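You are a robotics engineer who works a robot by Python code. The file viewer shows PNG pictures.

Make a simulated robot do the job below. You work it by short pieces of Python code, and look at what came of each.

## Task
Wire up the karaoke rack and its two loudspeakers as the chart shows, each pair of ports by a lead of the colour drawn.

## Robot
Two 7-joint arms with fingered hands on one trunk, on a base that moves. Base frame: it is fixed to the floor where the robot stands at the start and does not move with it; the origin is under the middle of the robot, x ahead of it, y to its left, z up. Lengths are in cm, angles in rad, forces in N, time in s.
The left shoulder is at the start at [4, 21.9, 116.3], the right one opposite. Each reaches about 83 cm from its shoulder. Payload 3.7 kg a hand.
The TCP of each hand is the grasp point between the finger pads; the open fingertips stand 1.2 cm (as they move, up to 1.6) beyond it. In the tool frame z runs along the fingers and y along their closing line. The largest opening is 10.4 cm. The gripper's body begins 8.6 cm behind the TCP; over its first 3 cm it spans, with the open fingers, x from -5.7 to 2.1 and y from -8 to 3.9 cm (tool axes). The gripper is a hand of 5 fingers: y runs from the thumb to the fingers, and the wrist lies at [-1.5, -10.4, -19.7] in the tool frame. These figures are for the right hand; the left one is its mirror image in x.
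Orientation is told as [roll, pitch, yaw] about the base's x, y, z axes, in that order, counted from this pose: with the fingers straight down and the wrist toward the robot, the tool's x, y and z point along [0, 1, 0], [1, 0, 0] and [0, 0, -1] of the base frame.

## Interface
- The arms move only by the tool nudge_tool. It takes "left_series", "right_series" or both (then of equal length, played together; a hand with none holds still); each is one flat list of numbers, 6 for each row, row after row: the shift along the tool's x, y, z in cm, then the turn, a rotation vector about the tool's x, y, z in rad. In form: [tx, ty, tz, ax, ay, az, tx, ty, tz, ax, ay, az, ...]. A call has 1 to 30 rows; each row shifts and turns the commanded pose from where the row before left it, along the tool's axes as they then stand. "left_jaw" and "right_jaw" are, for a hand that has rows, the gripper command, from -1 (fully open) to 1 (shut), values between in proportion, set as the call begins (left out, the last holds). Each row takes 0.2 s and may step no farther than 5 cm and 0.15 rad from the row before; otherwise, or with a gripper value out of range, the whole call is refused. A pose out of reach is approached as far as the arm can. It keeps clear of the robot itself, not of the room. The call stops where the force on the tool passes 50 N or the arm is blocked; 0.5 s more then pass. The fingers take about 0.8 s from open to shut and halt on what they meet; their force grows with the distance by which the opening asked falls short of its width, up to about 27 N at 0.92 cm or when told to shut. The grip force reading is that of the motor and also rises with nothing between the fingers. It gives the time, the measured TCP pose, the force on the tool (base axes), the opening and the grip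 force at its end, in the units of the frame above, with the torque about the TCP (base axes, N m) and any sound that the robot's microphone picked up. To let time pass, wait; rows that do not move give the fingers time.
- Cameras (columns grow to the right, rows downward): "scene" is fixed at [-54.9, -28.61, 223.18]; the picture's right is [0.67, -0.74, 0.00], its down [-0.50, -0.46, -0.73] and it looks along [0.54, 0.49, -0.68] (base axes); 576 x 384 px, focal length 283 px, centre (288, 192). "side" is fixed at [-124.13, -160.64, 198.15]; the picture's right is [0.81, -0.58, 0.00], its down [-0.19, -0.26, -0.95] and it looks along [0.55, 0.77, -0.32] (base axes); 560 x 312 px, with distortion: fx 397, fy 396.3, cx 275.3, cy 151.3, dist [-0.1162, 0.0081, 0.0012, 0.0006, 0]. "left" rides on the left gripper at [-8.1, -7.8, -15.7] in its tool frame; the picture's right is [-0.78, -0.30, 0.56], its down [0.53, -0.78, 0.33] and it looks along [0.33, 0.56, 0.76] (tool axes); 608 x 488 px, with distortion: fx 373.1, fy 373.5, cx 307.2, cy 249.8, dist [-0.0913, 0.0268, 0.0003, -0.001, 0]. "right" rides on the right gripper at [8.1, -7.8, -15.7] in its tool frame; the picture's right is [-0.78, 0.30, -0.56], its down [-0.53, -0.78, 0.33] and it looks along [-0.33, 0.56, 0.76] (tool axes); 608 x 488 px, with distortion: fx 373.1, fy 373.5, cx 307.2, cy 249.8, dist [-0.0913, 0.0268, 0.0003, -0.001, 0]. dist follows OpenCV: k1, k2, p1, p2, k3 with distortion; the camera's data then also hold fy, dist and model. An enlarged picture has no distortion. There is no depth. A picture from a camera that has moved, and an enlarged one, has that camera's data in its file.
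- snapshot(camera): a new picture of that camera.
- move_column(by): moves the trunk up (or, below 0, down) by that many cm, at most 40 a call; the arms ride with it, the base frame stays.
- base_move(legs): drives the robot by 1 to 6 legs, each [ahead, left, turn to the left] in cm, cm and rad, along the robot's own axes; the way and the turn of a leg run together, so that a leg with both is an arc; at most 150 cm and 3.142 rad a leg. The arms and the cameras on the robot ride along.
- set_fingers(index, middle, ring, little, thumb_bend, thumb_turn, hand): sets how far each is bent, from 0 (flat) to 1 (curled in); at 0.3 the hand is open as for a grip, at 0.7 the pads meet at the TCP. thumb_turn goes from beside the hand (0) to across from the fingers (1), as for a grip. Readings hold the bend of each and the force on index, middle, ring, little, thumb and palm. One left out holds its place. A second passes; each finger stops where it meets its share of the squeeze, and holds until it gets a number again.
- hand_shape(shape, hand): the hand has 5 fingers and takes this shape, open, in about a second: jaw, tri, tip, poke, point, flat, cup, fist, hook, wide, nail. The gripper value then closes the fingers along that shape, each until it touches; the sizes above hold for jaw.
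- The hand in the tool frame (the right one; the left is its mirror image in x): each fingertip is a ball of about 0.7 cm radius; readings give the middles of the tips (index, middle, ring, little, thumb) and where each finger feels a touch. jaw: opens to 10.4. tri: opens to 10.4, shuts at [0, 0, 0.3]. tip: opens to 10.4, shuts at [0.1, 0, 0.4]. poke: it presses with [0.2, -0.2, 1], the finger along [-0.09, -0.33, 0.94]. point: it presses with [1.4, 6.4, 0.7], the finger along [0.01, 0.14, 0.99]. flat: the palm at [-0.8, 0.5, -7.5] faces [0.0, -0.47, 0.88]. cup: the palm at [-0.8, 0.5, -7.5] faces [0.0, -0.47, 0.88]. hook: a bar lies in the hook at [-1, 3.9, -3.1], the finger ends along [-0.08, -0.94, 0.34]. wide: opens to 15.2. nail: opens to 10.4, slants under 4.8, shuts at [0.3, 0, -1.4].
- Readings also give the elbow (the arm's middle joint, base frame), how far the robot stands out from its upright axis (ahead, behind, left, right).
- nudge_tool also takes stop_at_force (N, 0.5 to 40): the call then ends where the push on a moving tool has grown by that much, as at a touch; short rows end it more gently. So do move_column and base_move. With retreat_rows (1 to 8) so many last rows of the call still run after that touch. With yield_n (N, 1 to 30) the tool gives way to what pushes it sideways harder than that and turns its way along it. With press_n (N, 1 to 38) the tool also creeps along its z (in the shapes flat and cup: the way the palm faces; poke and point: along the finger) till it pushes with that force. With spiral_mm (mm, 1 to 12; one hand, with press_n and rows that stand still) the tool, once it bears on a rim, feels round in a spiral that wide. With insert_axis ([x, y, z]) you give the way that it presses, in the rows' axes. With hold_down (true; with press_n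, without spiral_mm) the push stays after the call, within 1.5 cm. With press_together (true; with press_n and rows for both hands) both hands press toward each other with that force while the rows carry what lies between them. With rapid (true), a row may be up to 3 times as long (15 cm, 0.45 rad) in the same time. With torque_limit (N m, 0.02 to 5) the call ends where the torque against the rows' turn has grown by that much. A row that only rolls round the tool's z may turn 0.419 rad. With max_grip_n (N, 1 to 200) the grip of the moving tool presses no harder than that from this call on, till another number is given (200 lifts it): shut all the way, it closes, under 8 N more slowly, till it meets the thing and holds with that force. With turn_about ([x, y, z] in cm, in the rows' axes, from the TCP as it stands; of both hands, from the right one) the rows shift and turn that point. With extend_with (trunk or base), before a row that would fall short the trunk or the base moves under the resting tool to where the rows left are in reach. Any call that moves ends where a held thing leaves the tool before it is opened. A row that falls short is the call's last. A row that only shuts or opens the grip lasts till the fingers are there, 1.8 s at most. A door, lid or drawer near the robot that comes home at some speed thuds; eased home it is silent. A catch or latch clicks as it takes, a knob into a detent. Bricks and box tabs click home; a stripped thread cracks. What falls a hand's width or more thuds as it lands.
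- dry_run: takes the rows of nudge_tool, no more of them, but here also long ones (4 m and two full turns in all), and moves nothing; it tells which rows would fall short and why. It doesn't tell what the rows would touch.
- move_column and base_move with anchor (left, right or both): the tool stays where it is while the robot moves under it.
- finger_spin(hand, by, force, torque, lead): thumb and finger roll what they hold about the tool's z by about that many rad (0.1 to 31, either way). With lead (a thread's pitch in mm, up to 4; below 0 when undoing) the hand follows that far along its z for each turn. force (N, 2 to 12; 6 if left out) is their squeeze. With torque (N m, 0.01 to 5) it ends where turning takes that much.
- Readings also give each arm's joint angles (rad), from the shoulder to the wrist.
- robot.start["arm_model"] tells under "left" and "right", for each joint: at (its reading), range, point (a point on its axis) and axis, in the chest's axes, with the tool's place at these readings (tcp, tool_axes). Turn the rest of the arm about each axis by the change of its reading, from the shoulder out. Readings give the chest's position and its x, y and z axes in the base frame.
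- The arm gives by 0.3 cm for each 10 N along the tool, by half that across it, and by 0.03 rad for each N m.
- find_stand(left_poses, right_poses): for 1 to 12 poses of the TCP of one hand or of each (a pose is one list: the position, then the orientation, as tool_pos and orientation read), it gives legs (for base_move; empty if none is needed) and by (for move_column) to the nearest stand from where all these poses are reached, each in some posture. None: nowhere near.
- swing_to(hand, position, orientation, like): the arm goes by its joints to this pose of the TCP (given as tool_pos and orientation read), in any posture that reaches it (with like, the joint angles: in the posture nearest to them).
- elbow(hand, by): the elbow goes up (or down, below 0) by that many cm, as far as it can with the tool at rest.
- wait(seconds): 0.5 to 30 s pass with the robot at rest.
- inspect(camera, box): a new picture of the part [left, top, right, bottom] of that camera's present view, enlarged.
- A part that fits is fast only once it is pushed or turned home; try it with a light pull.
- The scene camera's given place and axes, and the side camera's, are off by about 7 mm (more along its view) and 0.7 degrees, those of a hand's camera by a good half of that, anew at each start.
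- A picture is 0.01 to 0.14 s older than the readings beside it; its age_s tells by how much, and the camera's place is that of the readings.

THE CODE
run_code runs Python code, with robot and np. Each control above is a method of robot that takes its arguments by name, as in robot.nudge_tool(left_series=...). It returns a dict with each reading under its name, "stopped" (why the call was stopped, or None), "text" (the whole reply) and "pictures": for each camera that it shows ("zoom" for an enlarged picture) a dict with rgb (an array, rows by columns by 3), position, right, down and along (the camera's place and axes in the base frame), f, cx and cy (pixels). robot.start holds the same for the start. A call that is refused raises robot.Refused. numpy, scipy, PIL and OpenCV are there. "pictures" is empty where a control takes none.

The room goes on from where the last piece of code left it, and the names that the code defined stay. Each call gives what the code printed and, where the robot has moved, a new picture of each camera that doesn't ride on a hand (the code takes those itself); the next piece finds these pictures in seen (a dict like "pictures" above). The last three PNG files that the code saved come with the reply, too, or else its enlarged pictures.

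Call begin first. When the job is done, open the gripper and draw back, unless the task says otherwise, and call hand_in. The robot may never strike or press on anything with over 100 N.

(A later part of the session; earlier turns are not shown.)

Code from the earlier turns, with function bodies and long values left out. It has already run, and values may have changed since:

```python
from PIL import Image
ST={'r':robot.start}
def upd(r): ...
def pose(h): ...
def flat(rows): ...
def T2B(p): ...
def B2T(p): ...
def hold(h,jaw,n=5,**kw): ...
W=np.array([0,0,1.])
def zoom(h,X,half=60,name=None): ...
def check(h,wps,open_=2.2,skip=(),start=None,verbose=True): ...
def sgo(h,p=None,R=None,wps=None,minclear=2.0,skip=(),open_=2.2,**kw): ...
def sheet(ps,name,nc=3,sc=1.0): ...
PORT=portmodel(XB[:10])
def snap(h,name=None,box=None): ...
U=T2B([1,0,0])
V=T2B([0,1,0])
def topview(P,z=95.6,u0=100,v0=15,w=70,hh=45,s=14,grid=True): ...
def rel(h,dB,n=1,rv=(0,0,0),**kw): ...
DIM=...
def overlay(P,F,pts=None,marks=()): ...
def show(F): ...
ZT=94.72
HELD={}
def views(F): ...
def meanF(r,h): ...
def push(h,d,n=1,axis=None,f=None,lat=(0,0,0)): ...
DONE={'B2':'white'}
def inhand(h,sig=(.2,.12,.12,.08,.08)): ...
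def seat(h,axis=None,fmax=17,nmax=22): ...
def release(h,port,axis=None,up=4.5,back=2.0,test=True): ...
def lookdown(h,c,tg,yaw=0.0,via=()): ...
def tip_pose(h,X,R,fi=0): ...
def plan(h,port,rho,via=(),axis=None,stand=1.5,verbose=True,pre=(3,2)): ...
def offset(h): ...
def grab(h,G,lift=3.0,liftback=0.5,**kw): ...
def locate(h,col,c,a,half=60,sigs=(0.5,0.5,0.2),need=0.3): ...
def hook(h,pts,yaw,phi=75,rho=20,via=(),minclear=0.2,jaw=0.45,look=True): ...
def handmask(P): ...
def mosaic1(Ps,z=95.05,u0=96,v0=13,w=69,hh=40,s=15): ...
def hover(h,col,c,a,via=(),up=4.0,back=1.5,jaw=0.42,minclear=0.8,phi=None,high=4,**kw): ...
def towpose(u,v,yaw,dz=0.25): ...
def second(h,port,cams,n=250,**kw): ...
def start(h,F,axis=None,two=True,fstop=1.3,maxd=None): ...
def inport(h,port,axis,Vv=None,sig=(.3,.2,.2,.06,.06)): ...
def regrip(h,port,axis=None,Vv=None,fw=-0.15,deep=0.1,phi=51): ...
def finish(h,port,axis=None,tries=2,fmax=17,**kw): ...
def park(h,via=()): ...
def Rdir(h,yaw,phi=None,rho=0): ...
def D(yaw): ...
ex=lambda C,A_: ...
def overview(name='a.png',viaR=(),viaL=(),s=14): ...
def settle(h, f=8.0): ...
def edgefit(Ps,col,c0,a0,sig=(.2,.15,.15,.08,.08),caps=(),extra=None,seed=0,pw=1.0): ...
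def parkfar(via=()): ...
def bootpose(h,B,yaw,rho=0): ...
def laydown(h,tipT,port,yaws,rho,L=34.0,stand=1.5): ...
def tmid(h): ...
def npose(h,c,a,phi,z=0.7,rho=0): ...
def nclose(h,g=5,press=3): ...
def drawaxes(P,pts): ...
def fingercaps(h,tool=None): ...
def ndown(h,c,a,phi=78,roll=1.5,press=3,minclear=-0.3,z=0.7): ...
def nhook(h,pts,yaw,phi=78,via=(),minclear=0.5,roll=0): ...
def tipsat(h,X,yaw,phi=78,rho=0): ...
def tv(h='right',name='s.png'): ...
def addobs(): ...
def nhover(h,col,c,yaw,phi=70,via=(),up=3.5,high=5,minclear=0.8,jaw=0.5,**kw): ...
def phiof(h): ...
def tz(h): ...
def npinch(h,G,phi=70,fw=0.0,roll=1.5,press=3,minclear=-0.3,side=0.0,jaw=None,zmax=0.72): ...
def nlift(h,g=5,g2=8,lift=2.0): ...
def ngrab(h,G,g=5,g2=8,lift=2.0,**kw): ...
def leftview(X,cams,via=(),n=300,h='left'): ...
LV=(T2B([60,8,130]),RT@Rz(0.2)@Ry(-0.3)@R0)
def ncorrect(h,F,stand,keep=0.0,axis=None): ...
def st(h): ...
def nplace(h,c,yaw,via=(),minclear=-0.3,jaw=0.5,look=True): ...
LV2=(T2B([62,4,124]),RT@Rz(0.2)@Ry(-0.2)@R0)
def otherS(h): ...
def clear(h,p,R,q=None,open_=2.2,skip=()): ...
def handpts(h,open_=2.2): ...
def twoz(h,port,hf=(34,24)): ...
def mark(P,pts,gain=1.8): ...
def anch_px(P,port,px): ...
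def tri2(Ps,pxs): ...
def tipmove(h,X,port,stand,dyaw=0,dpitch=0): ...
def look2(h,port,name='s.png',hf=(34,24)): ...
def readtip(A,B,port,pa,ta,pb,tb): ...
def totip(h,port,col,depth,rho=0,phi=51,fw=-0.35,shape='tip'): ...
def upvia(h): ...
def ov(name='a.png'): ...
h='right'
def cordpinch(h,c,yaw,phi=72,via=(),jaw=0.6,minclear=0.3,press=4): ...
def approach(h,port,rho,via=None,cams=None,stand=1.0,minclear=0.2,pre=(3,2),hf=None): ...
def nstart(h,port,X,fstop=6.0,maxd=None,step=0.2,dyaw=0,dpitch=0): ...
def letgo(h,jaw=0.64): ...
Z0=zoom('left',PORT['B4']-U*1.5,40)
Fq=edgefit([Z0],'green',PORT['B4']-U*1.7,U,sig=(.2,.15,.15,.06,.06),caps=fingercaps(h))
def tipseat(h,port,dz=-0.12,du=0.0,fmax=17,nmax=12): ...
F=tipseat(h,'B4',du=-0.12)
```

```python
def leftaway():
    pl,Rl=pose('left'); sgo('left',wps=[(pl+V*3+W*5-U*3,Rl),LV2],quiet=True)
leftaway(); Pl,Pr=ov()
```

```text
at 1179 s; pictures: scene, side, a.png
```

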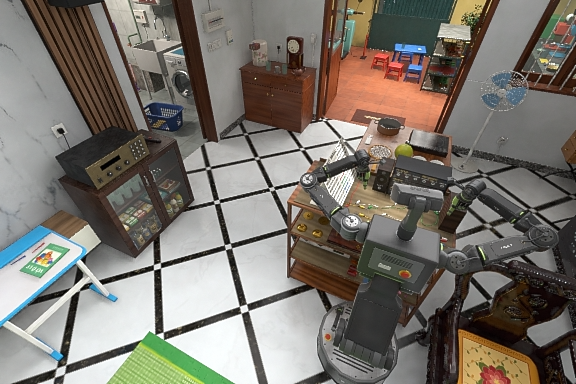

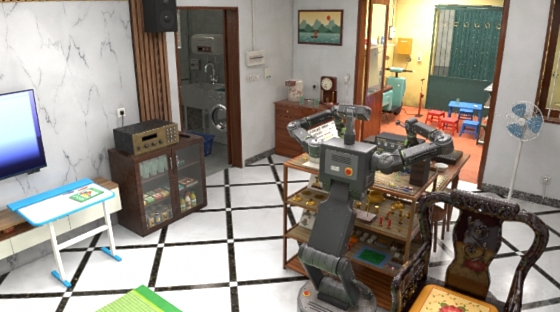

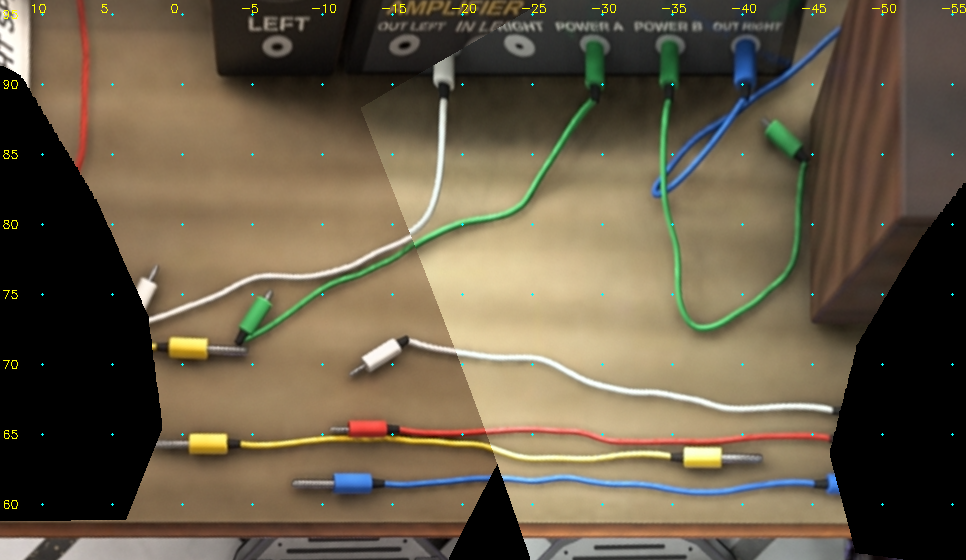

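```python
parkfar()
upd(robot.hand_shape(shape='nail',hand=h)); r=hold(h,0.72,n=4,max_grip_n=200)
cB=T2B([65.4,-26.5,95]); pg,Rg=npose(h,cB,D(90),78)
sgo(h,wps=[(pg+W*10,Rg),(pg+W*3-Rg[:,1]*1.2-D(90)*1.0,Rg)],skip=('tips',),quiet=True); upd(robot.wait(seconds=0.5)); st(h)
P=snap(h); sheet([P,topview(P,z=94.95,u0=73,v0=-10,w=22,hh=16,s=27)],'s.png',nc=2)
```

```text
0.1 0.0 [0.23, 1.37, -1.36] [0.19, -1.44, -1.54] F [ 0.   0.  -0.2] gf 0.1 w 1.5 [0.73, 0.93, 0.95, 0.96, 0.5, 1.0]
at 1188 s; pictures: scene, side, s.png
```

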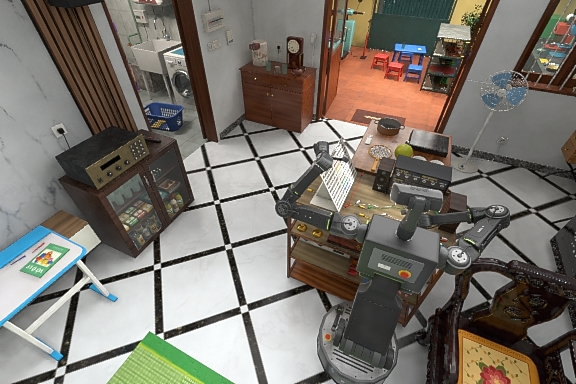

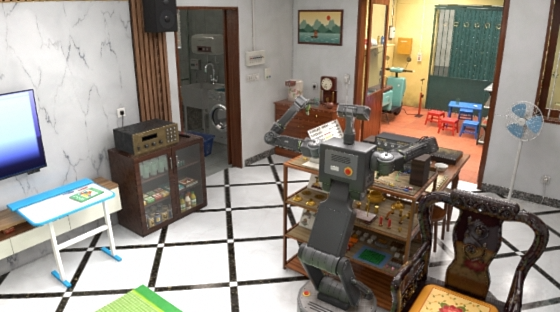

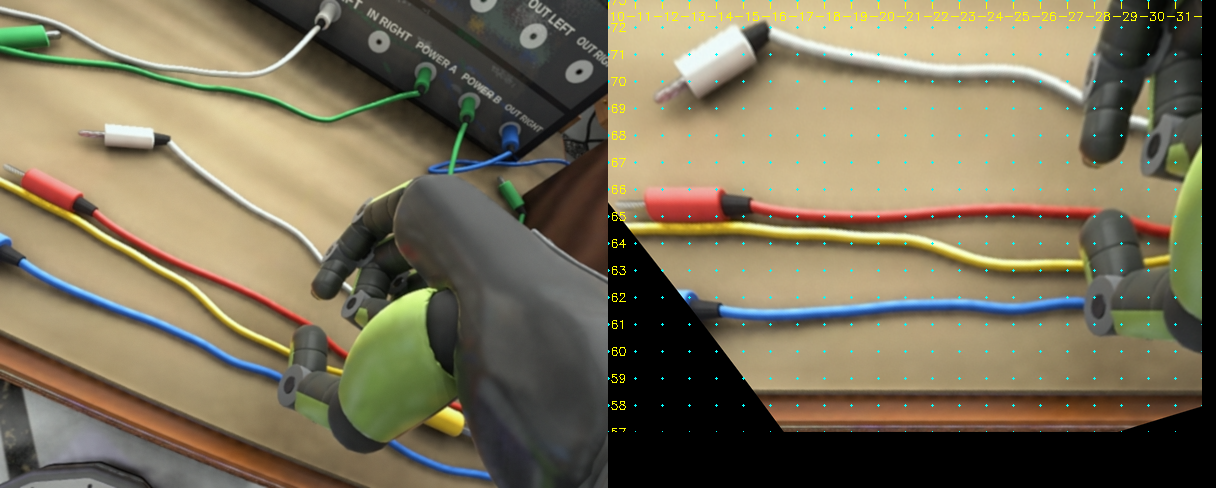

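```python
cB=T2B([65.6,-25,95]); ndown(h,cB,D(90),phi=78,minclear=-0.3); P=zoom(h,cB,90); nclose(h,g=8,press=4); r=rel(h,W*2.4,3); upd(robot.wait(seconds=0.5)); st(h)
sheet([P,snap(h)],'s.png',nc=2)
```

```text
down: tips z-ZT [0.69 0.78] F [-0.1 -0.9  1.6] [0.0, 0.0, 0.0, 0.0, 0.0, 0.0]
  closed  [0.0, 0.0, 0.0, 0.0, 0.0, 0.0] 0.01 [0.33 0.54]
   0.0 0.1 [0.46, 0.23, -1.42] [0.27, -1.0, -1.57] F [-0.3  0.3 -0.3] gf 7.4 w 0.01 [0.77, 1.0, 1.0, 1.0, 0.5, 1.0]
at 1199 s; pictures: scene, side, s.png
```

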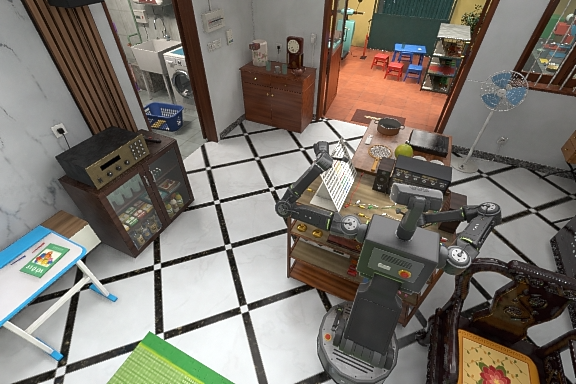

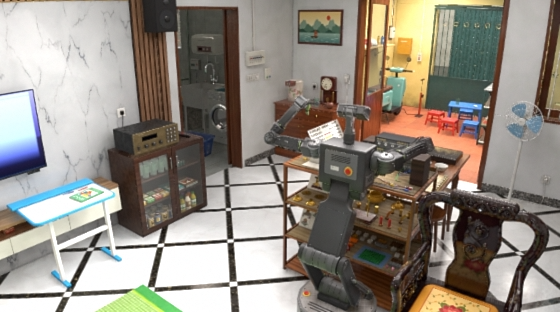

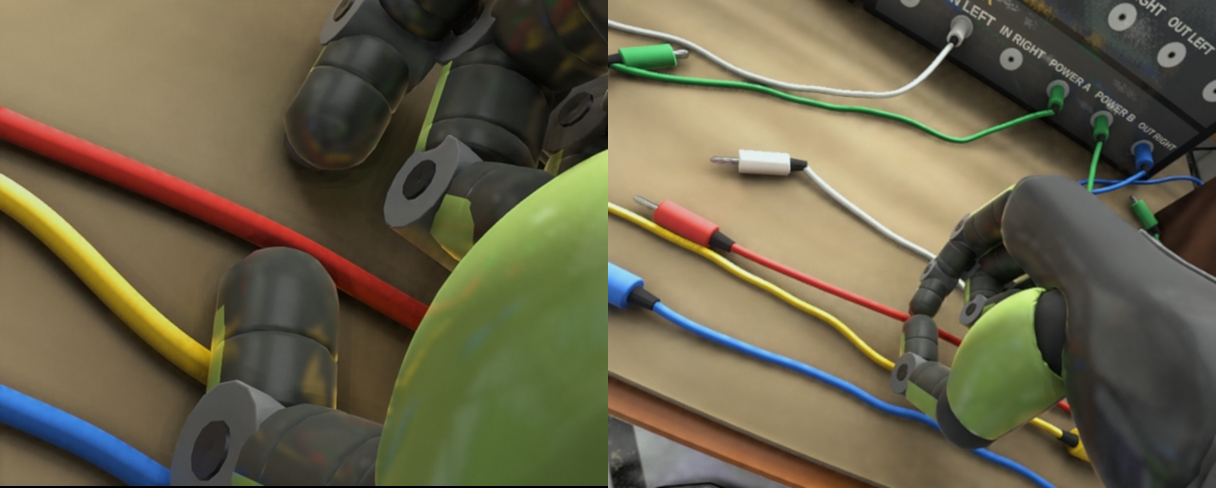

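```python
wps=[tipsat(h,[66,-24,102],90),tipsat(h,[68,-24,109],90),tipsat(h,[74.3,-24,109.5],90)]
sgo(h,wps=wps,minclear=0.5,skip=('tips','table'),step=1.2,quiet=True); upd(robot.wait(seconds=1)); P0=snap(h)
wps=[tipsat(h,[74.3,-26.5,106],88),tipsat(h,[74.2,-29.5,102.5],86),tipsat(h,[74,-32,99],84),tipsat(h,[73.8,-33.2,96.4],82)]
check(h,wps,skip=('tips','table'))
sgo(h,wps=wps,minclear=0.3,skip=('tips','table'),step=1.0,quiet=True); upd(robot.wait(seconds=0.5)); P=snap(h)
sheet([P0,P],'s.png',nc=2)
```

```text
check right clear (3.8, 'spkR', 'hand', 39) margin 0.45 err 0.00 q [ 1.49  0.75 -1.76  2.01 -2.41  1.17 -1.42]
at 1209 s; pictures: scene, side, s.png
```

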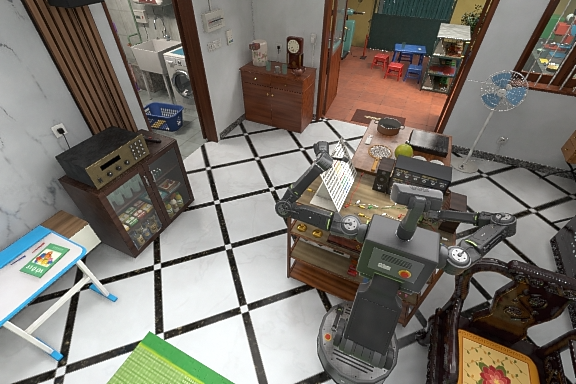

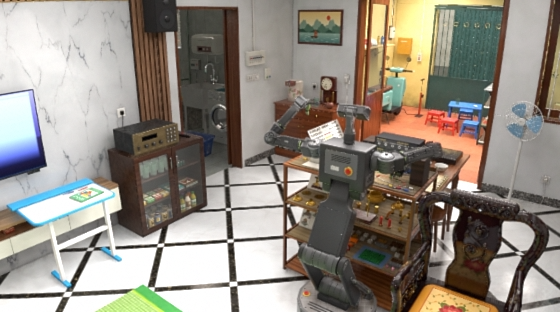

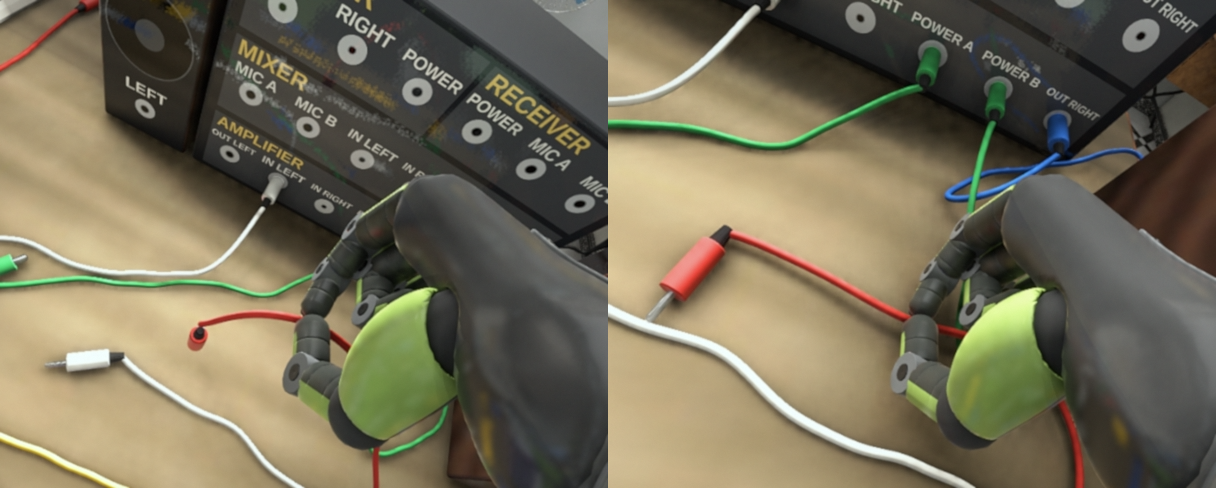

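```python
wps=[tipsat(h,[75,-31,102],85),tipsat(h,[77,-30,107.5],85),tipsat(h,[78.5,-31,107],85)]
sgo(h,wps=wps,minclear=0.5,skip=('tips','table'),step=1.0,quiet=True); upd(robot.wait(seconds=1)); P0=snap(h)
wps=[tipsat(h,[77.5,-32,104.5],87),tipsat(h,[75.5,-33,101.5],91),tipsat(h,[73.5,-34,98.5],93),tipsat(h,[72.8,-34.3,96.5],93)]
check(h,wps,skip=('tips','table'))
sgo(h,wps=wps,minclear=0.3,skip=('tips','table'),step=0.8,quiet=True); upd(robot.wait(seconds=0.5)); P=snap(h)
sheet([P0,P],'s.png',nc=2)
```

```text
check right clear (2.8, 'spkR', 'hand', 40) margin 0.48 err 0.00 q [ 1.42  0.85 -1.69  2.03 -2.37  1.04 -1.69]
at 1217 s; pictures: scene, side, s.png
```

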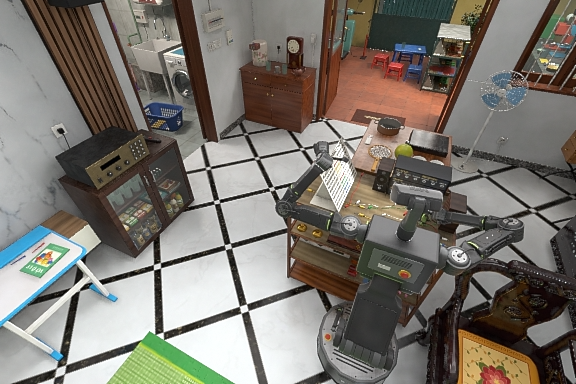

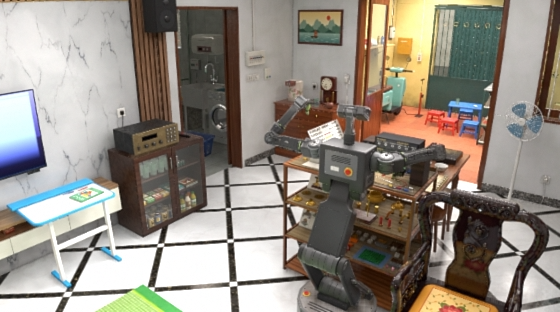

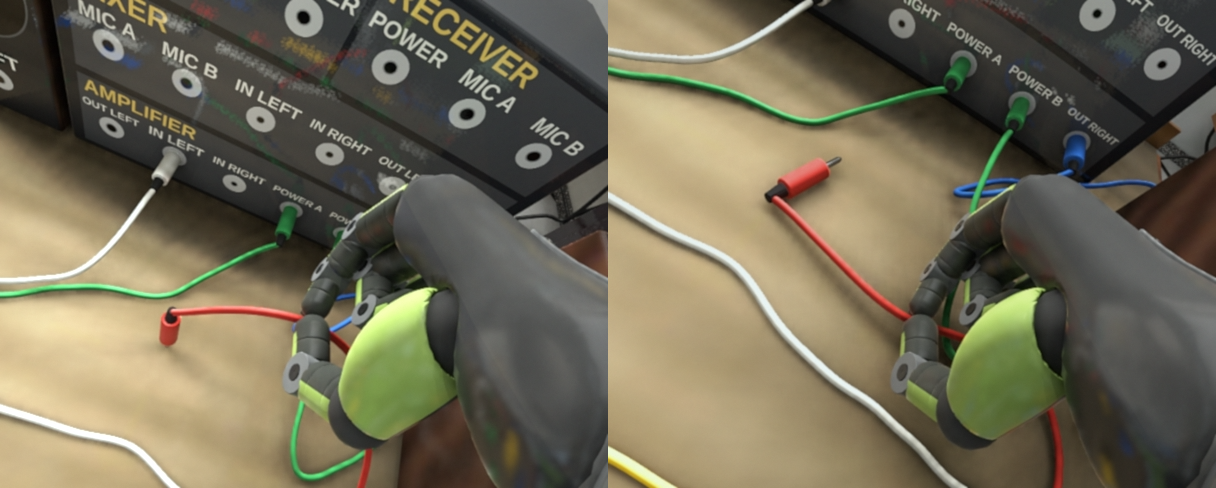

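```python
sgo(h,wps=[tipsat(h,[71.3,-35.6,96.3],93)],minclear=0.3,skip=('tips','table'),step=0.8,quiet=True)
r=hold(h,0.5,n=4,max_grip_n=200); r=rel(h,W*4,3); P=tv()
```

```text
Traceback (most recent call last):
  File "code192", line 3, in <module>
    r=hold(h,0.5,n=4,max_grip_n=200); r=rel(h,W*4,3); P=tv()
                                                        ~~^^
  File "code146", line 4, in tv
    P=lookdown('right',[64,-35,133.],[74,-46,95],-0.2,via=via)
  File "code82", line 7, in lookdown
    p,R=campose(h,T2B(c),T2B(tg),Rnear=RT@Rz(yaw)@R0); sgo(h,wps=list(via)+[(p,R)],quiet=True); upd(robot.wait(seconds=0.5)); return snap(h)
                                                       ~~~^^^^^^^^^^^^^^^^^^^^^^^^^^^^^^^^^^^^
  File "code32", line 50, in sgo
    if c['clear'][0]<minclear or c['err']>0.5: raise RuntimeError('unsafe path %s %s margin %.2f err %.2f q %s'%(h,c['clear'],c['margin'],c['err'],c['end'][2]))
                                               ^^^^^^^^^^^^^^^^^^^^^^^^^^^^^^^^^^^^^^^^^^^^^^^^^^^^^^^^^^^^^^^^^^^^^^^^^^^^^^^^^^^^^^^^^^^^^^^^^^^^^^^^^^^^^^^^^
RuntimeError: unsafe path right (1.5, 'spkR', 'hand', 32) margin 0.38 err 0.00 q [ 1.99  0.99 -1.57  2.08 -1.51  1.56 -1.75]
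at 1221 s; pictures: scene, side
```

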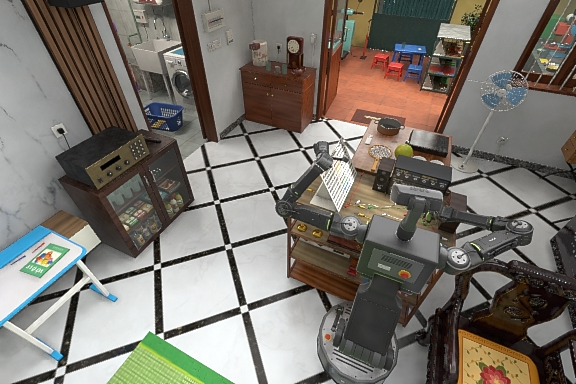

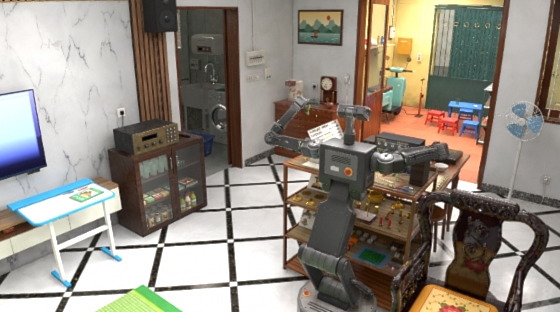

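```python
def tv(h='right',name='s.png'):
    P=lookdown('right',[64,-35,133.],[74,-46,95],-0.2,via=upvia(h) if B2T(pose(h)[0])[2]<112 else ())
    Image.fromarray(topview(P,z=95.1,u0=93,v0=-10,w=42,hh=35,s=18)).save(name); return P
P=tv()
```

```text
Traceback (most recent call last):
  File "code193", line 5, in <module>
    P=tv()
  File "code193", line 3, in tv
    P=lookdown('right',[64,-35,133.],[74,-46,95],-0.2,via=upvia(h) if B2T(pose(h)[0])[2]<112 else ())
  File "code82", line 7, in lookdown
    p,R=campose(h,T2B(c),T2B(tg),Rnear=RT@Rz(yaw)@R0); sgo(h,wps=list(via)+[(p,R)],quiet=True); upd(robot.wait(seconds=0.5)); return snap(h)
                                                       ~~~^^^^^^^^^^^^^^^^^^^^^^^^^^^^^^^^^^^^
  File "code32", line 50, in sgo
    if c['clear'][0]<minclear or c['err']>0.5: raise RuntimeError('unsafe path %s %s margin %.2f err %.2f q %s'%(h,c['clear'],c['margin'],c['err'],c['end'][2]))
                                               ^^^^^^^^^^^^^^^^^^^^^^^^^^^^^^^^^^^^^^^^^^^^^^^^^^^^^^^^^^^^^^^^^^^^^^^^^^^^^^^^^^^^^^^^^^^^^^^^^^^^^^^^^^^^^^^^^
RuntimeError: unsafe path right (1.9, 'spkR', 'hand', 39) margin 0.38 err 0.00 q [ 2.01  0.99 -1.59  2.08 -1.5   1.55 -1.75]
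at 1221 s; pictures: none, as the robot has not moved
```

```python
def upvia(h):
    p,R=pose(h); t=B2T(p); out=[]
    if t[0]>78: out.append((T2B([t[0]-4,t[1],t[2]+3]),R))
    out.append((T2B([min(t[0]-4,70) if t[0]>72 else min(t[0],68),np.clip(t[1],-31,2),max(t[2],117)]),R)); return out
P=tv()
```

```text
at 1225 s; pictures: scene, side, s.png
```

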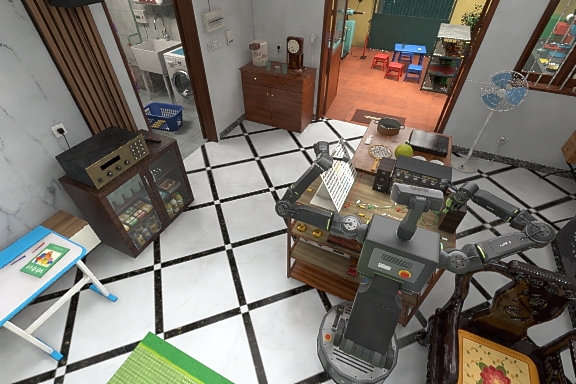

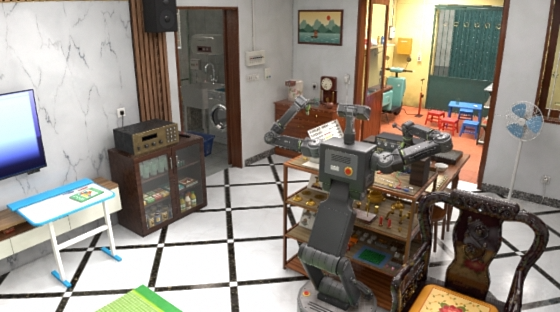

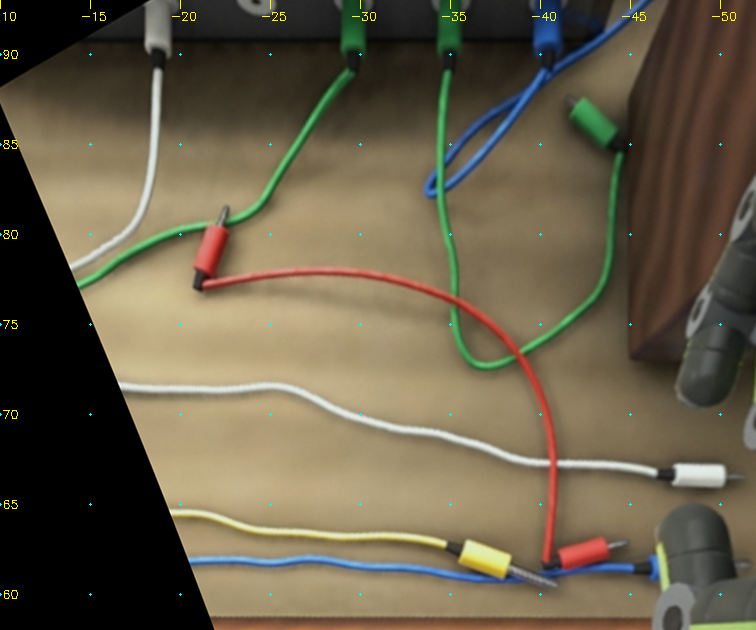

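```python
def nhover(h,col,c,yaw,phi=70,via=(),up=3.5,high=5,minclear=0.8,jaw=0.5,tyaw=None,**kw):
    c=T2B([c[0],c[1],ZT+DIM[col]['r']]); a=D(yaw); aa=D(yaw if tyaw is None else tyaw)*np.sign(phi); pg,Rg=npose(h,c,aa,abs(phi)); ph=pg+W*up-aa*0.9-Rg[:,1]*0.33*up
    if ST['r'][h+'_shape']!='nail': upd(robot.hand_shape(shape='nail',hand=h)); hold(h,jaw,n=4,max_grip_n=200); pg,Rg=npose(h,c,aa,abs(phi)); ph=pg+W*up-aa*0.9-Rg[:,1]*0.33*up
    sgo(h,wps=list(via)+([(ph+W*high,Rg)] if high else [])+[(ph,Rg)],minclear=minclear,skip=('tips',),jaw=jaw,max_grip_n=200,quiet=True); upd(robot.wait(seconds=0.5))
    return locate(h,col,c,a,half=62 if DIM[col]['pl']<2 else 70,**kw)
def npinch(h,G,phi=70,fw=0.0,roll=1.5,press=3,minclear=-0.3,side=0.0,jaw=None,zmax=0.72,tyaw=None):
    col=G['col']; a=G['a'].copy(); a[2]=0; a/=np.linalg.norm(a); s=1 if h=='right' else -1; at_=a if tyaw is None else D(tyaw); aa=at_*np.sign(phi)
    pg,Rg=npose(h,G['c']+a*fw,aa,abs(phi),rho=-s*roll); pg=pg+Rg[:,1]*side
    sgo(h,pg+W*1.5,Rg,minclear=minclear,skip=('tips','table'),quiet=True,step=1.5,jaw=jaw); upd(robot.wait(seconds=0.6))
    Z=zoom(h,G['c']+a*0.5,66); G2=edgefit([Z],col,G['c'],G['a'],sig=(.12,.12,.03,.04,.03),caps=fingercaps(h,Z['tool']))
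    p,R=Z['tool']; d=G2['c']+a*fw+R[:,1]*side-(p+R@tmid(h)); d[2]=0
    rows=[list(R.T@(d-W*0.4))+[0,0,0]]+[list(R.T@(-W*0.25))+[0,0,0]]*6
    r=upd(robot.nudge_tool(**{h+'_series':flat(rows)},stop_at_force=press)); r=upd(robot.wait(seconds=0.5))
    for k in range(4):
        if meanF(r,h)[2]>2.2: break
        r=rel(h,-W*0.13); r=upd(robot.wait(seconds=0.5))
    p,R=pose(h); tp=np.array(r[h+'_fingertips'])@R.T+p; zz=tp[[0,4],2]-ZT; tz(h)
    HELD[h]=(col,R.T@(G2['c']+(at_-a)*(-fw)-p),R.T@at_); ST['Zd']=zoom(h,G['c']+a*0.3,80)
    if zz.mean()>zmax: Image.fromarray(ST['Zd']['rgb']).save('bad.png'); raise RuntimeError('touched early')
    return a,G2
def nup(h,g=5,press=6,lift=2.0):
    r=nclose(h,g=g,press=press); r=rel(h,W*lift,int(lift/0.8)+1); upd(robot.wait(seconds=0.5)); F=inhand(h,sig=(.2,.1,.1,.05,.03)); print('  phi %.1f'%phiof(h),np.round(offset(h),2)); st(h); return F
G=nhover(h,'red',(79,-21.8),-20,phi=56,tyaw=8,via=[(T2B([70,-28,112]),Rdir(h,30,np.radians(65)))])
a,G2=npinch(h,G,phi=56,fw=-0.2,tyaw=8)
sheet([overlay(G['Z'],G),ST['Zd']],'s.png',nc=2)
```

```text
red c [ 78.96 -21.78  95.29] yaw -20.4 pitch -0.7 r 0.600 L 2.610 [(0.38, 95)]
  tips z-ZT [0.44 0.58] F [ 0.3 -0.8  4.4] [0.0, 0.0, 0.2, 0.2, 4.3, 0.0] [None, None, None, None, [-0.24, -2.29, -0.79]]
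at 1236 s; pictures: scene, side, s.png
```

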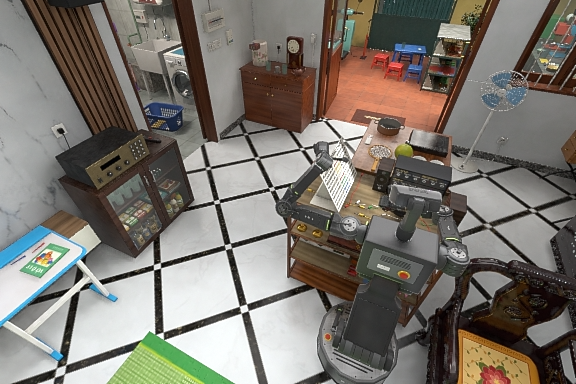

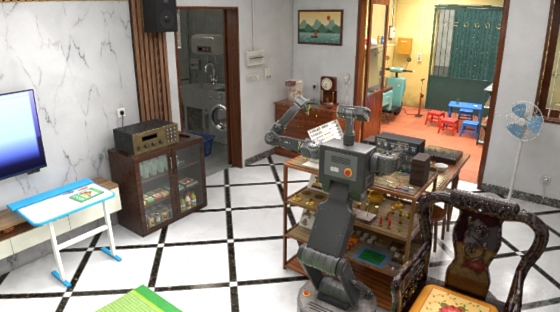

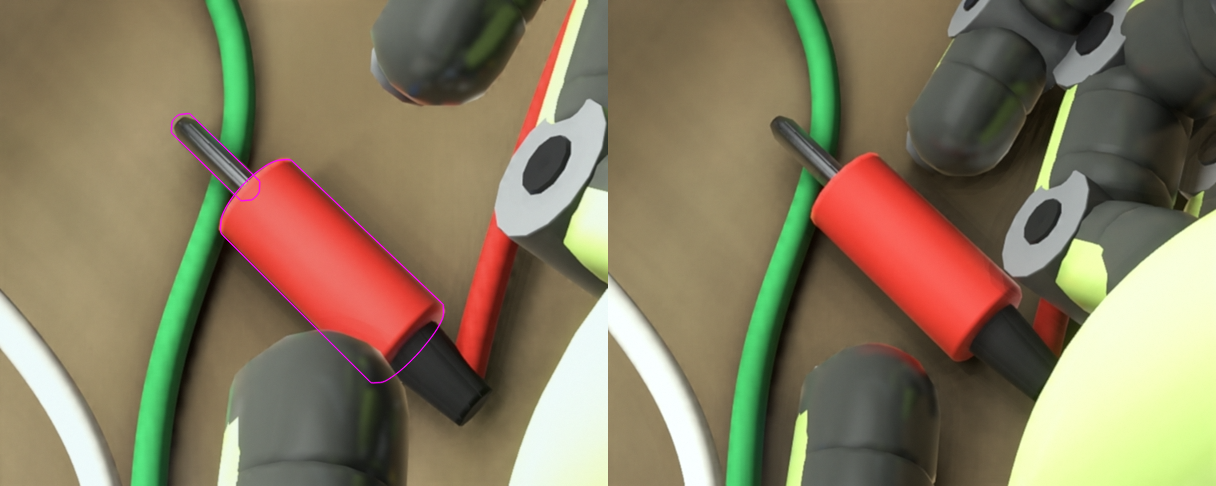

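```python
F=nup(h); sheet([overlay(F['Z'],F),snap(h)],'s.png',nc=2)
for rho in (-10,-3,5): wps,c=plan(h,'B3',rho)
```

```text
closed  [8.7, 0.1, 0.2, 0.0, 8.3, 0.1] 0.62 [0.48 0.59]
  held 4.3 4.2 ct [ 0.44 -0.12 -1.17] at [0.83 0.08 0.55] [(0.44, 84)] tips [0.29, 0.86, -1.26] [0.31, -1.29, -1.57]
  phi 56.4 [0.13 0.26]
   4.3 4.2 [0.29, 0.86, -1.26] [0.31, -1.29, -1.57] F [ 0.1 -0.1 -0.1] gf 3.2 w 0.57 [0.74, 0.98, 1.0, 1.0, 0.5, 1.0]
check right clear (-0.1, 'pB2', 'hand', 11) margin 0.16 err 0.00 q [ 1.54 -0.24 -2.04  0.74 -2.15  1.64 -0.41]
check right clear (0.3, 'pB2', 'hand', 11) margin 0.23 err 0.00 q [ 1.57 -0.17 -2.02  0.85 -2.09  1.59 -0.33]
check right clear (0.2, 'pB4', 'hand', 4) margin 0.30 err 0.00 q [ 1.6  -0.08 -1.98  0.96 -2.05  1.52 -0.26]
at 1243 s; pictures: scene, side, s.png
```

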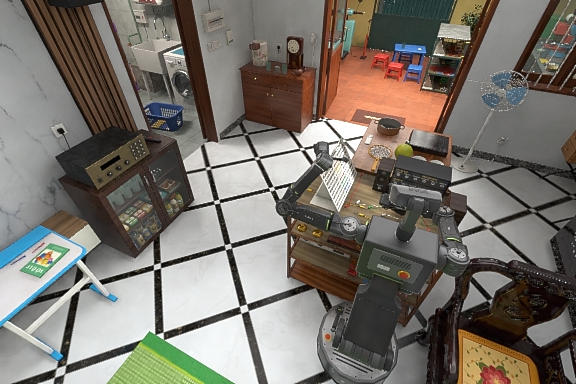

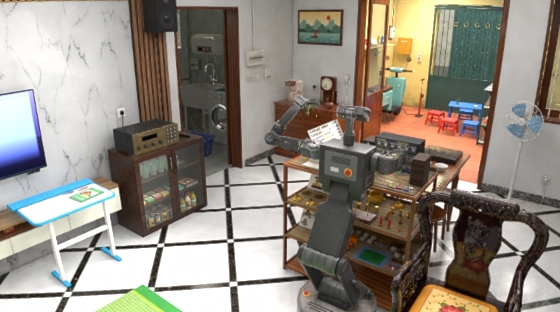

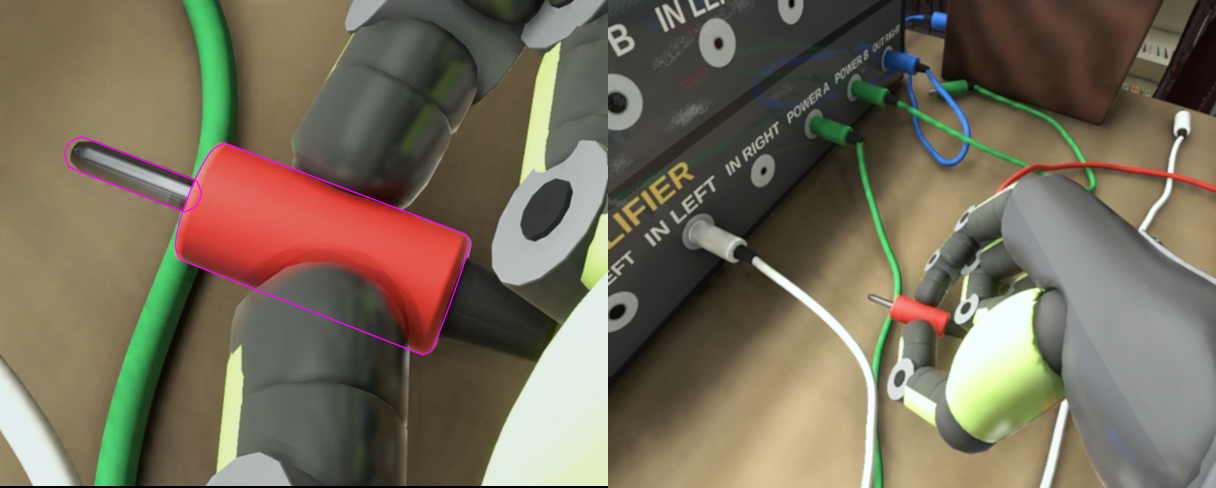

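```python
sgo('left',*LV,quiet=True)
A,B=approach(h,'B3',0,cams=[[76,5,118],[74,5,119]],minclear=0.1)
```

```text
check right clear (0.5, 'pB2', 'hand', 11) margin 0.25 err 0.00 q [ 1.57 -0.14 -2.    0.89 -2.09  1.56 -0.3 ]
   4.1 4.2 [0.29, 0.86, -1.26] [0.31, -1.29, -1.57] F [ 0.1  0.  -0.1] gf 3.4 w 0.57 [0.74, 0.98, 1.0, 1.0, 0.5, 1.0]
  second cam [ 73.67   4.34 122.37]
B3 B3
at 1250 s; pictures: scene, side, s.png
```

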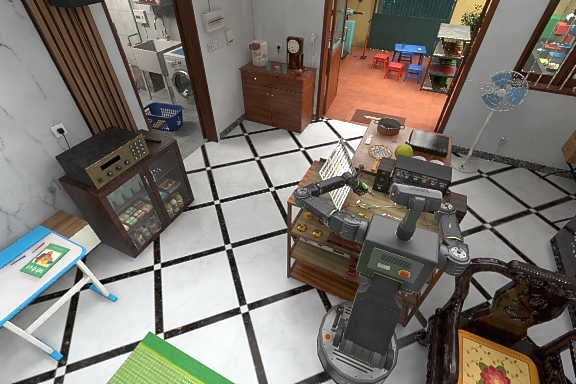

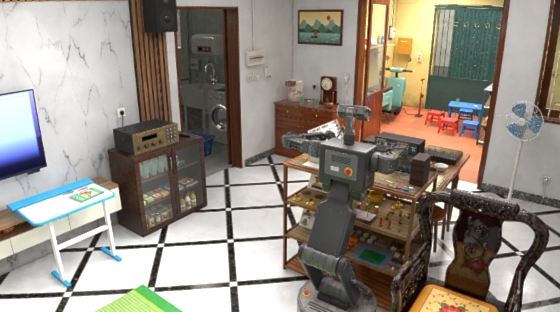

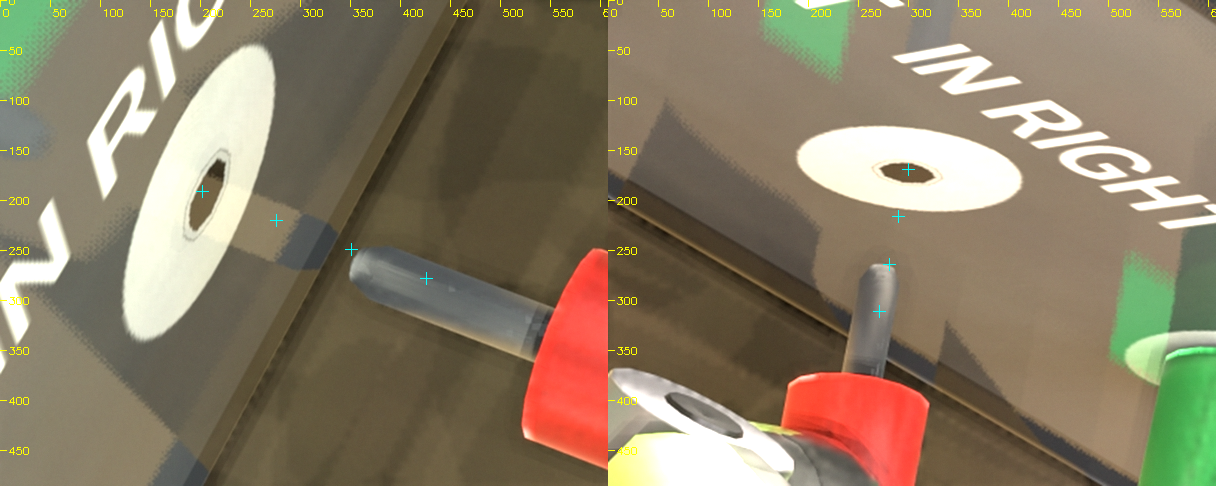

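```python
X=readtip(A,B,'B3',None,(353,266),None,(274,270))
r=nstart(h,'B3',X,fstop=4.5,maxd=1.2)
A,B=look2(h,'B3',hf=(66,34))
```

```text
tip-port [-1.09  0.1   0.02] [0.022, 0.022] pinch->tip yaw -0.0 pitch -1.0
  push 0.20  uvz [ 88.39 -25.16  96.74] F [-0.1 -0.5 -0.1] T [-0.    0.02 -0.03] fing 4.2 3.9  
  push 0.20  uvz [ 88.57 -25.35  96.8 ] F [-0.7  0.1 -0. ] T [ 0.04 -0.    0.  ] fing 3.6 3.7  
  push 0.20  uvz [ 88.76 -25.25  96.66] F [-1.8 -0.5 -0.2] T [0.03 0.   0.01] fing 3.8 3.8  
  push 0.20  uvz [ 88.98 -25.25  96.89] F [-3.3 -0.6  0.2] T [ 0.01 -0.03  0.02] fing 5.6 5.2  
  push 0.20  uvz [ 89.15 -25.23  96.86] F [-2.4 -1.  -0.1] T [ 0.03 -0.01 -0.03] fing 5.8 4.9  
  push 0.20  uvz [ 89.32 -25.31  96.81] F [-4.4 -0.8  0.2] T [ 0.02 -0.06 -0.02] fing 5.9 5.1  
  push 0.20  uvz [ 89.39 -25.29  96.82] F [-5.6 -1.1  0.1] T [-0.01 -0.01 -0.01] fing 6.5 5.8  
   6.5 5.8 [0.29, 0.86, -1.26] [0.22, -1.31, -1.67] F [-5.6 -1.1  0.1] gf 4.5 w 0.52 [0.75, 0.99, 1.0, 1.0, 0.5, 1.0]
  commanded depth 1.25, moved 0.98
None B3
at 1259 s; pictures: scene, side, s.png
```

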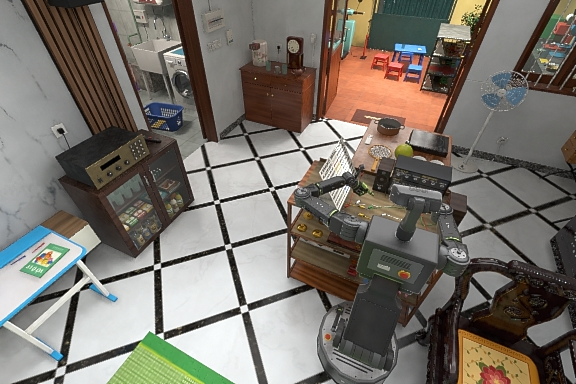

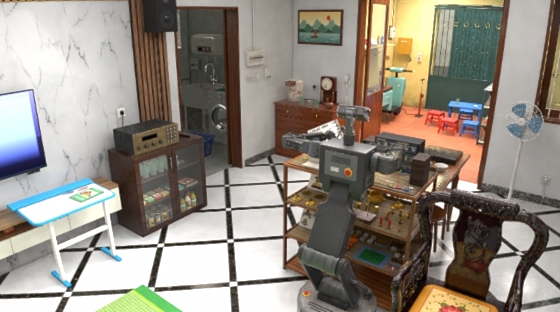

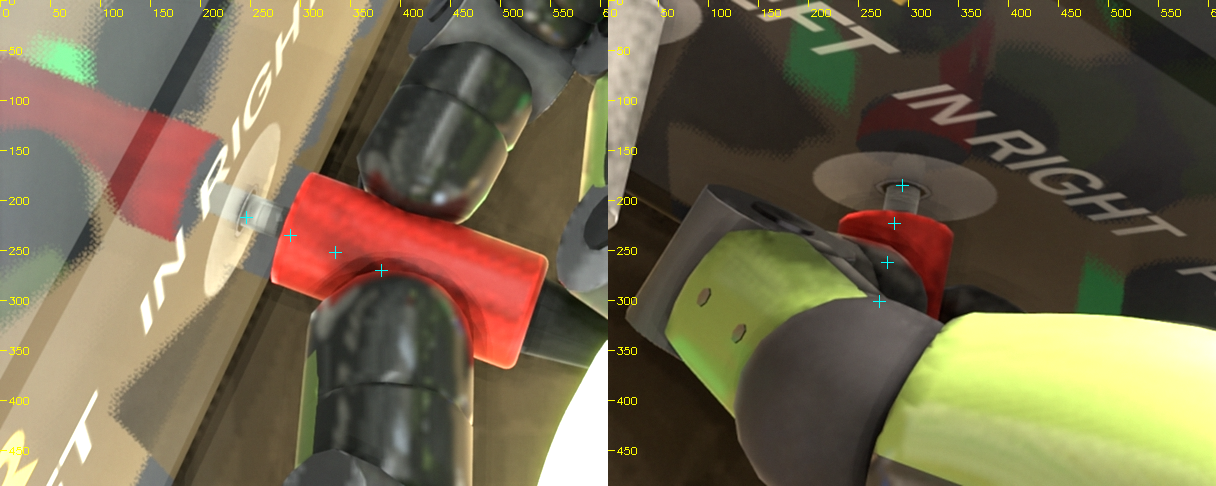

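```python
letgo(h,jaw=0.7)
F,cnew=totip(h,'B3','red',0.9)
ims=[views(F)[0]]
if F['inl'][0][0]>0.25 and F['depth']>0.5:
    F=tipseat(h,'B3')
    if F: ims+=views(F)
sheet(ims+[zoom('left',PORT['B3']-U*1.5,60)],'s.png',nc=2)
```

```text
0.0 0.0 [0.24, 1.48, -1.34] [0.22, -1.58, -1.4] F [ 0.2 -0.1 -0. ] gf 0.1 w 1.56 [0.73, 0.93, 0.95, 0.96, 0.5, 1.0]
  depth 0.91 of 1.40 yaw 2.8 pitch 3.8 [(0.3, 99)] B3 ct [-0.63  0.24  2.46]
  move [ 0.43 -0.23 -2.18]
   None [ 88.2  -25.17  98.18]
  depth 0.92 of 1.40 yaw 3.0 pitch 4.7 [(0.36, 103)] B3 ct [0.4  0.06 0.58]
   15.1 15.1 [0.21, 0.96, 0.42] [0.1, -1.0, 0.18] F [-0.5 -0.1  0.1] gf 18.1 w 0.9 [0.68, 1.0, 1.0, 1.0, 0.67, 1.0]
  push 0.35  uvz [ 88.23 -25.11  98.01] F [-6.4 -1.1  0.1] T [-0.02  0.01 -0.05] fing 16.3 15.9  
  push 0.25  uvz [ 88.44 -25.11  97.93] F [-10.5  -0.7   0.1] T [-0.04 -0.01 -0.05] fing 17.0 17.2  
  push 0.25  uvz [ 88.73 -25.15  97.94] F [-8.4 -0.   0.4] T [-0.   -0.01 -0.06] fing 17.1 17.6 ['heard: snap'] 
  pull test 3.6 N 15.0
  depth 1.51 of 1.40 yaw 3.4 pitch 5.0 [(0.35, 103)] None ct [ 0.62 -0.02  0.55]
{'B2': 'white', 'SR': 'blue', 'B6': 'blue', 'B5': 'green', 'B4': 'green', 'B3': 'red'}
at 1286 s; pictures: scene, side, s.png
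```

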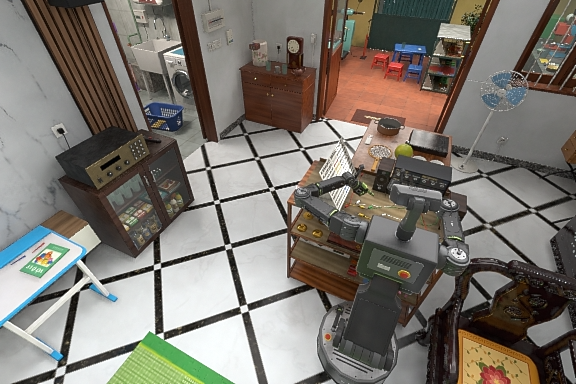

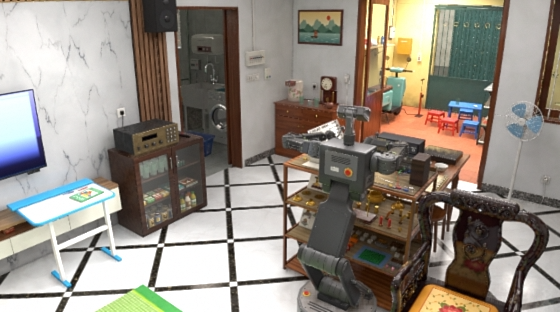

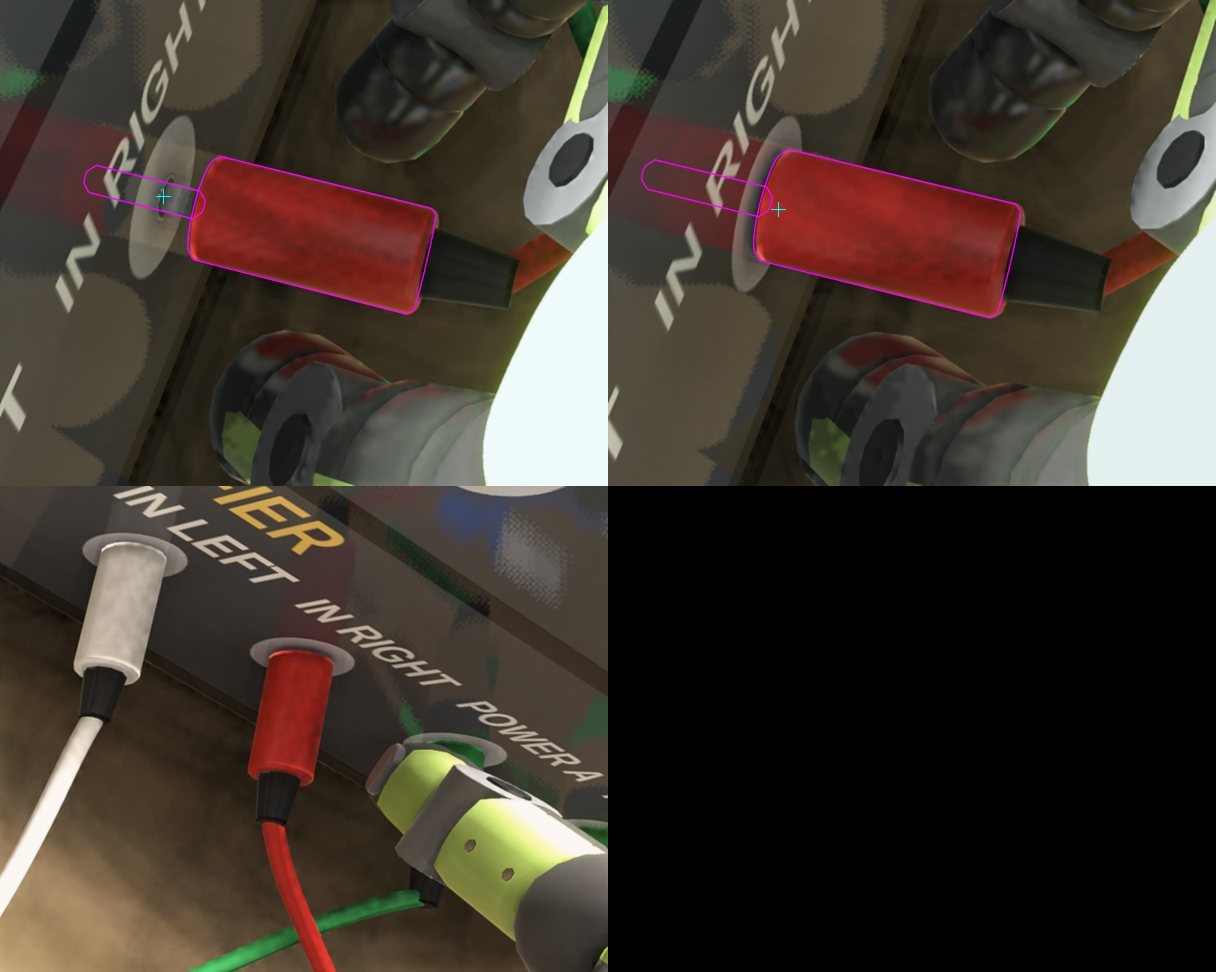

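```python
leftaway(); Pl,Pr=ov()
```

```text
at 1297 s; pictures: scene, side, a.png
```

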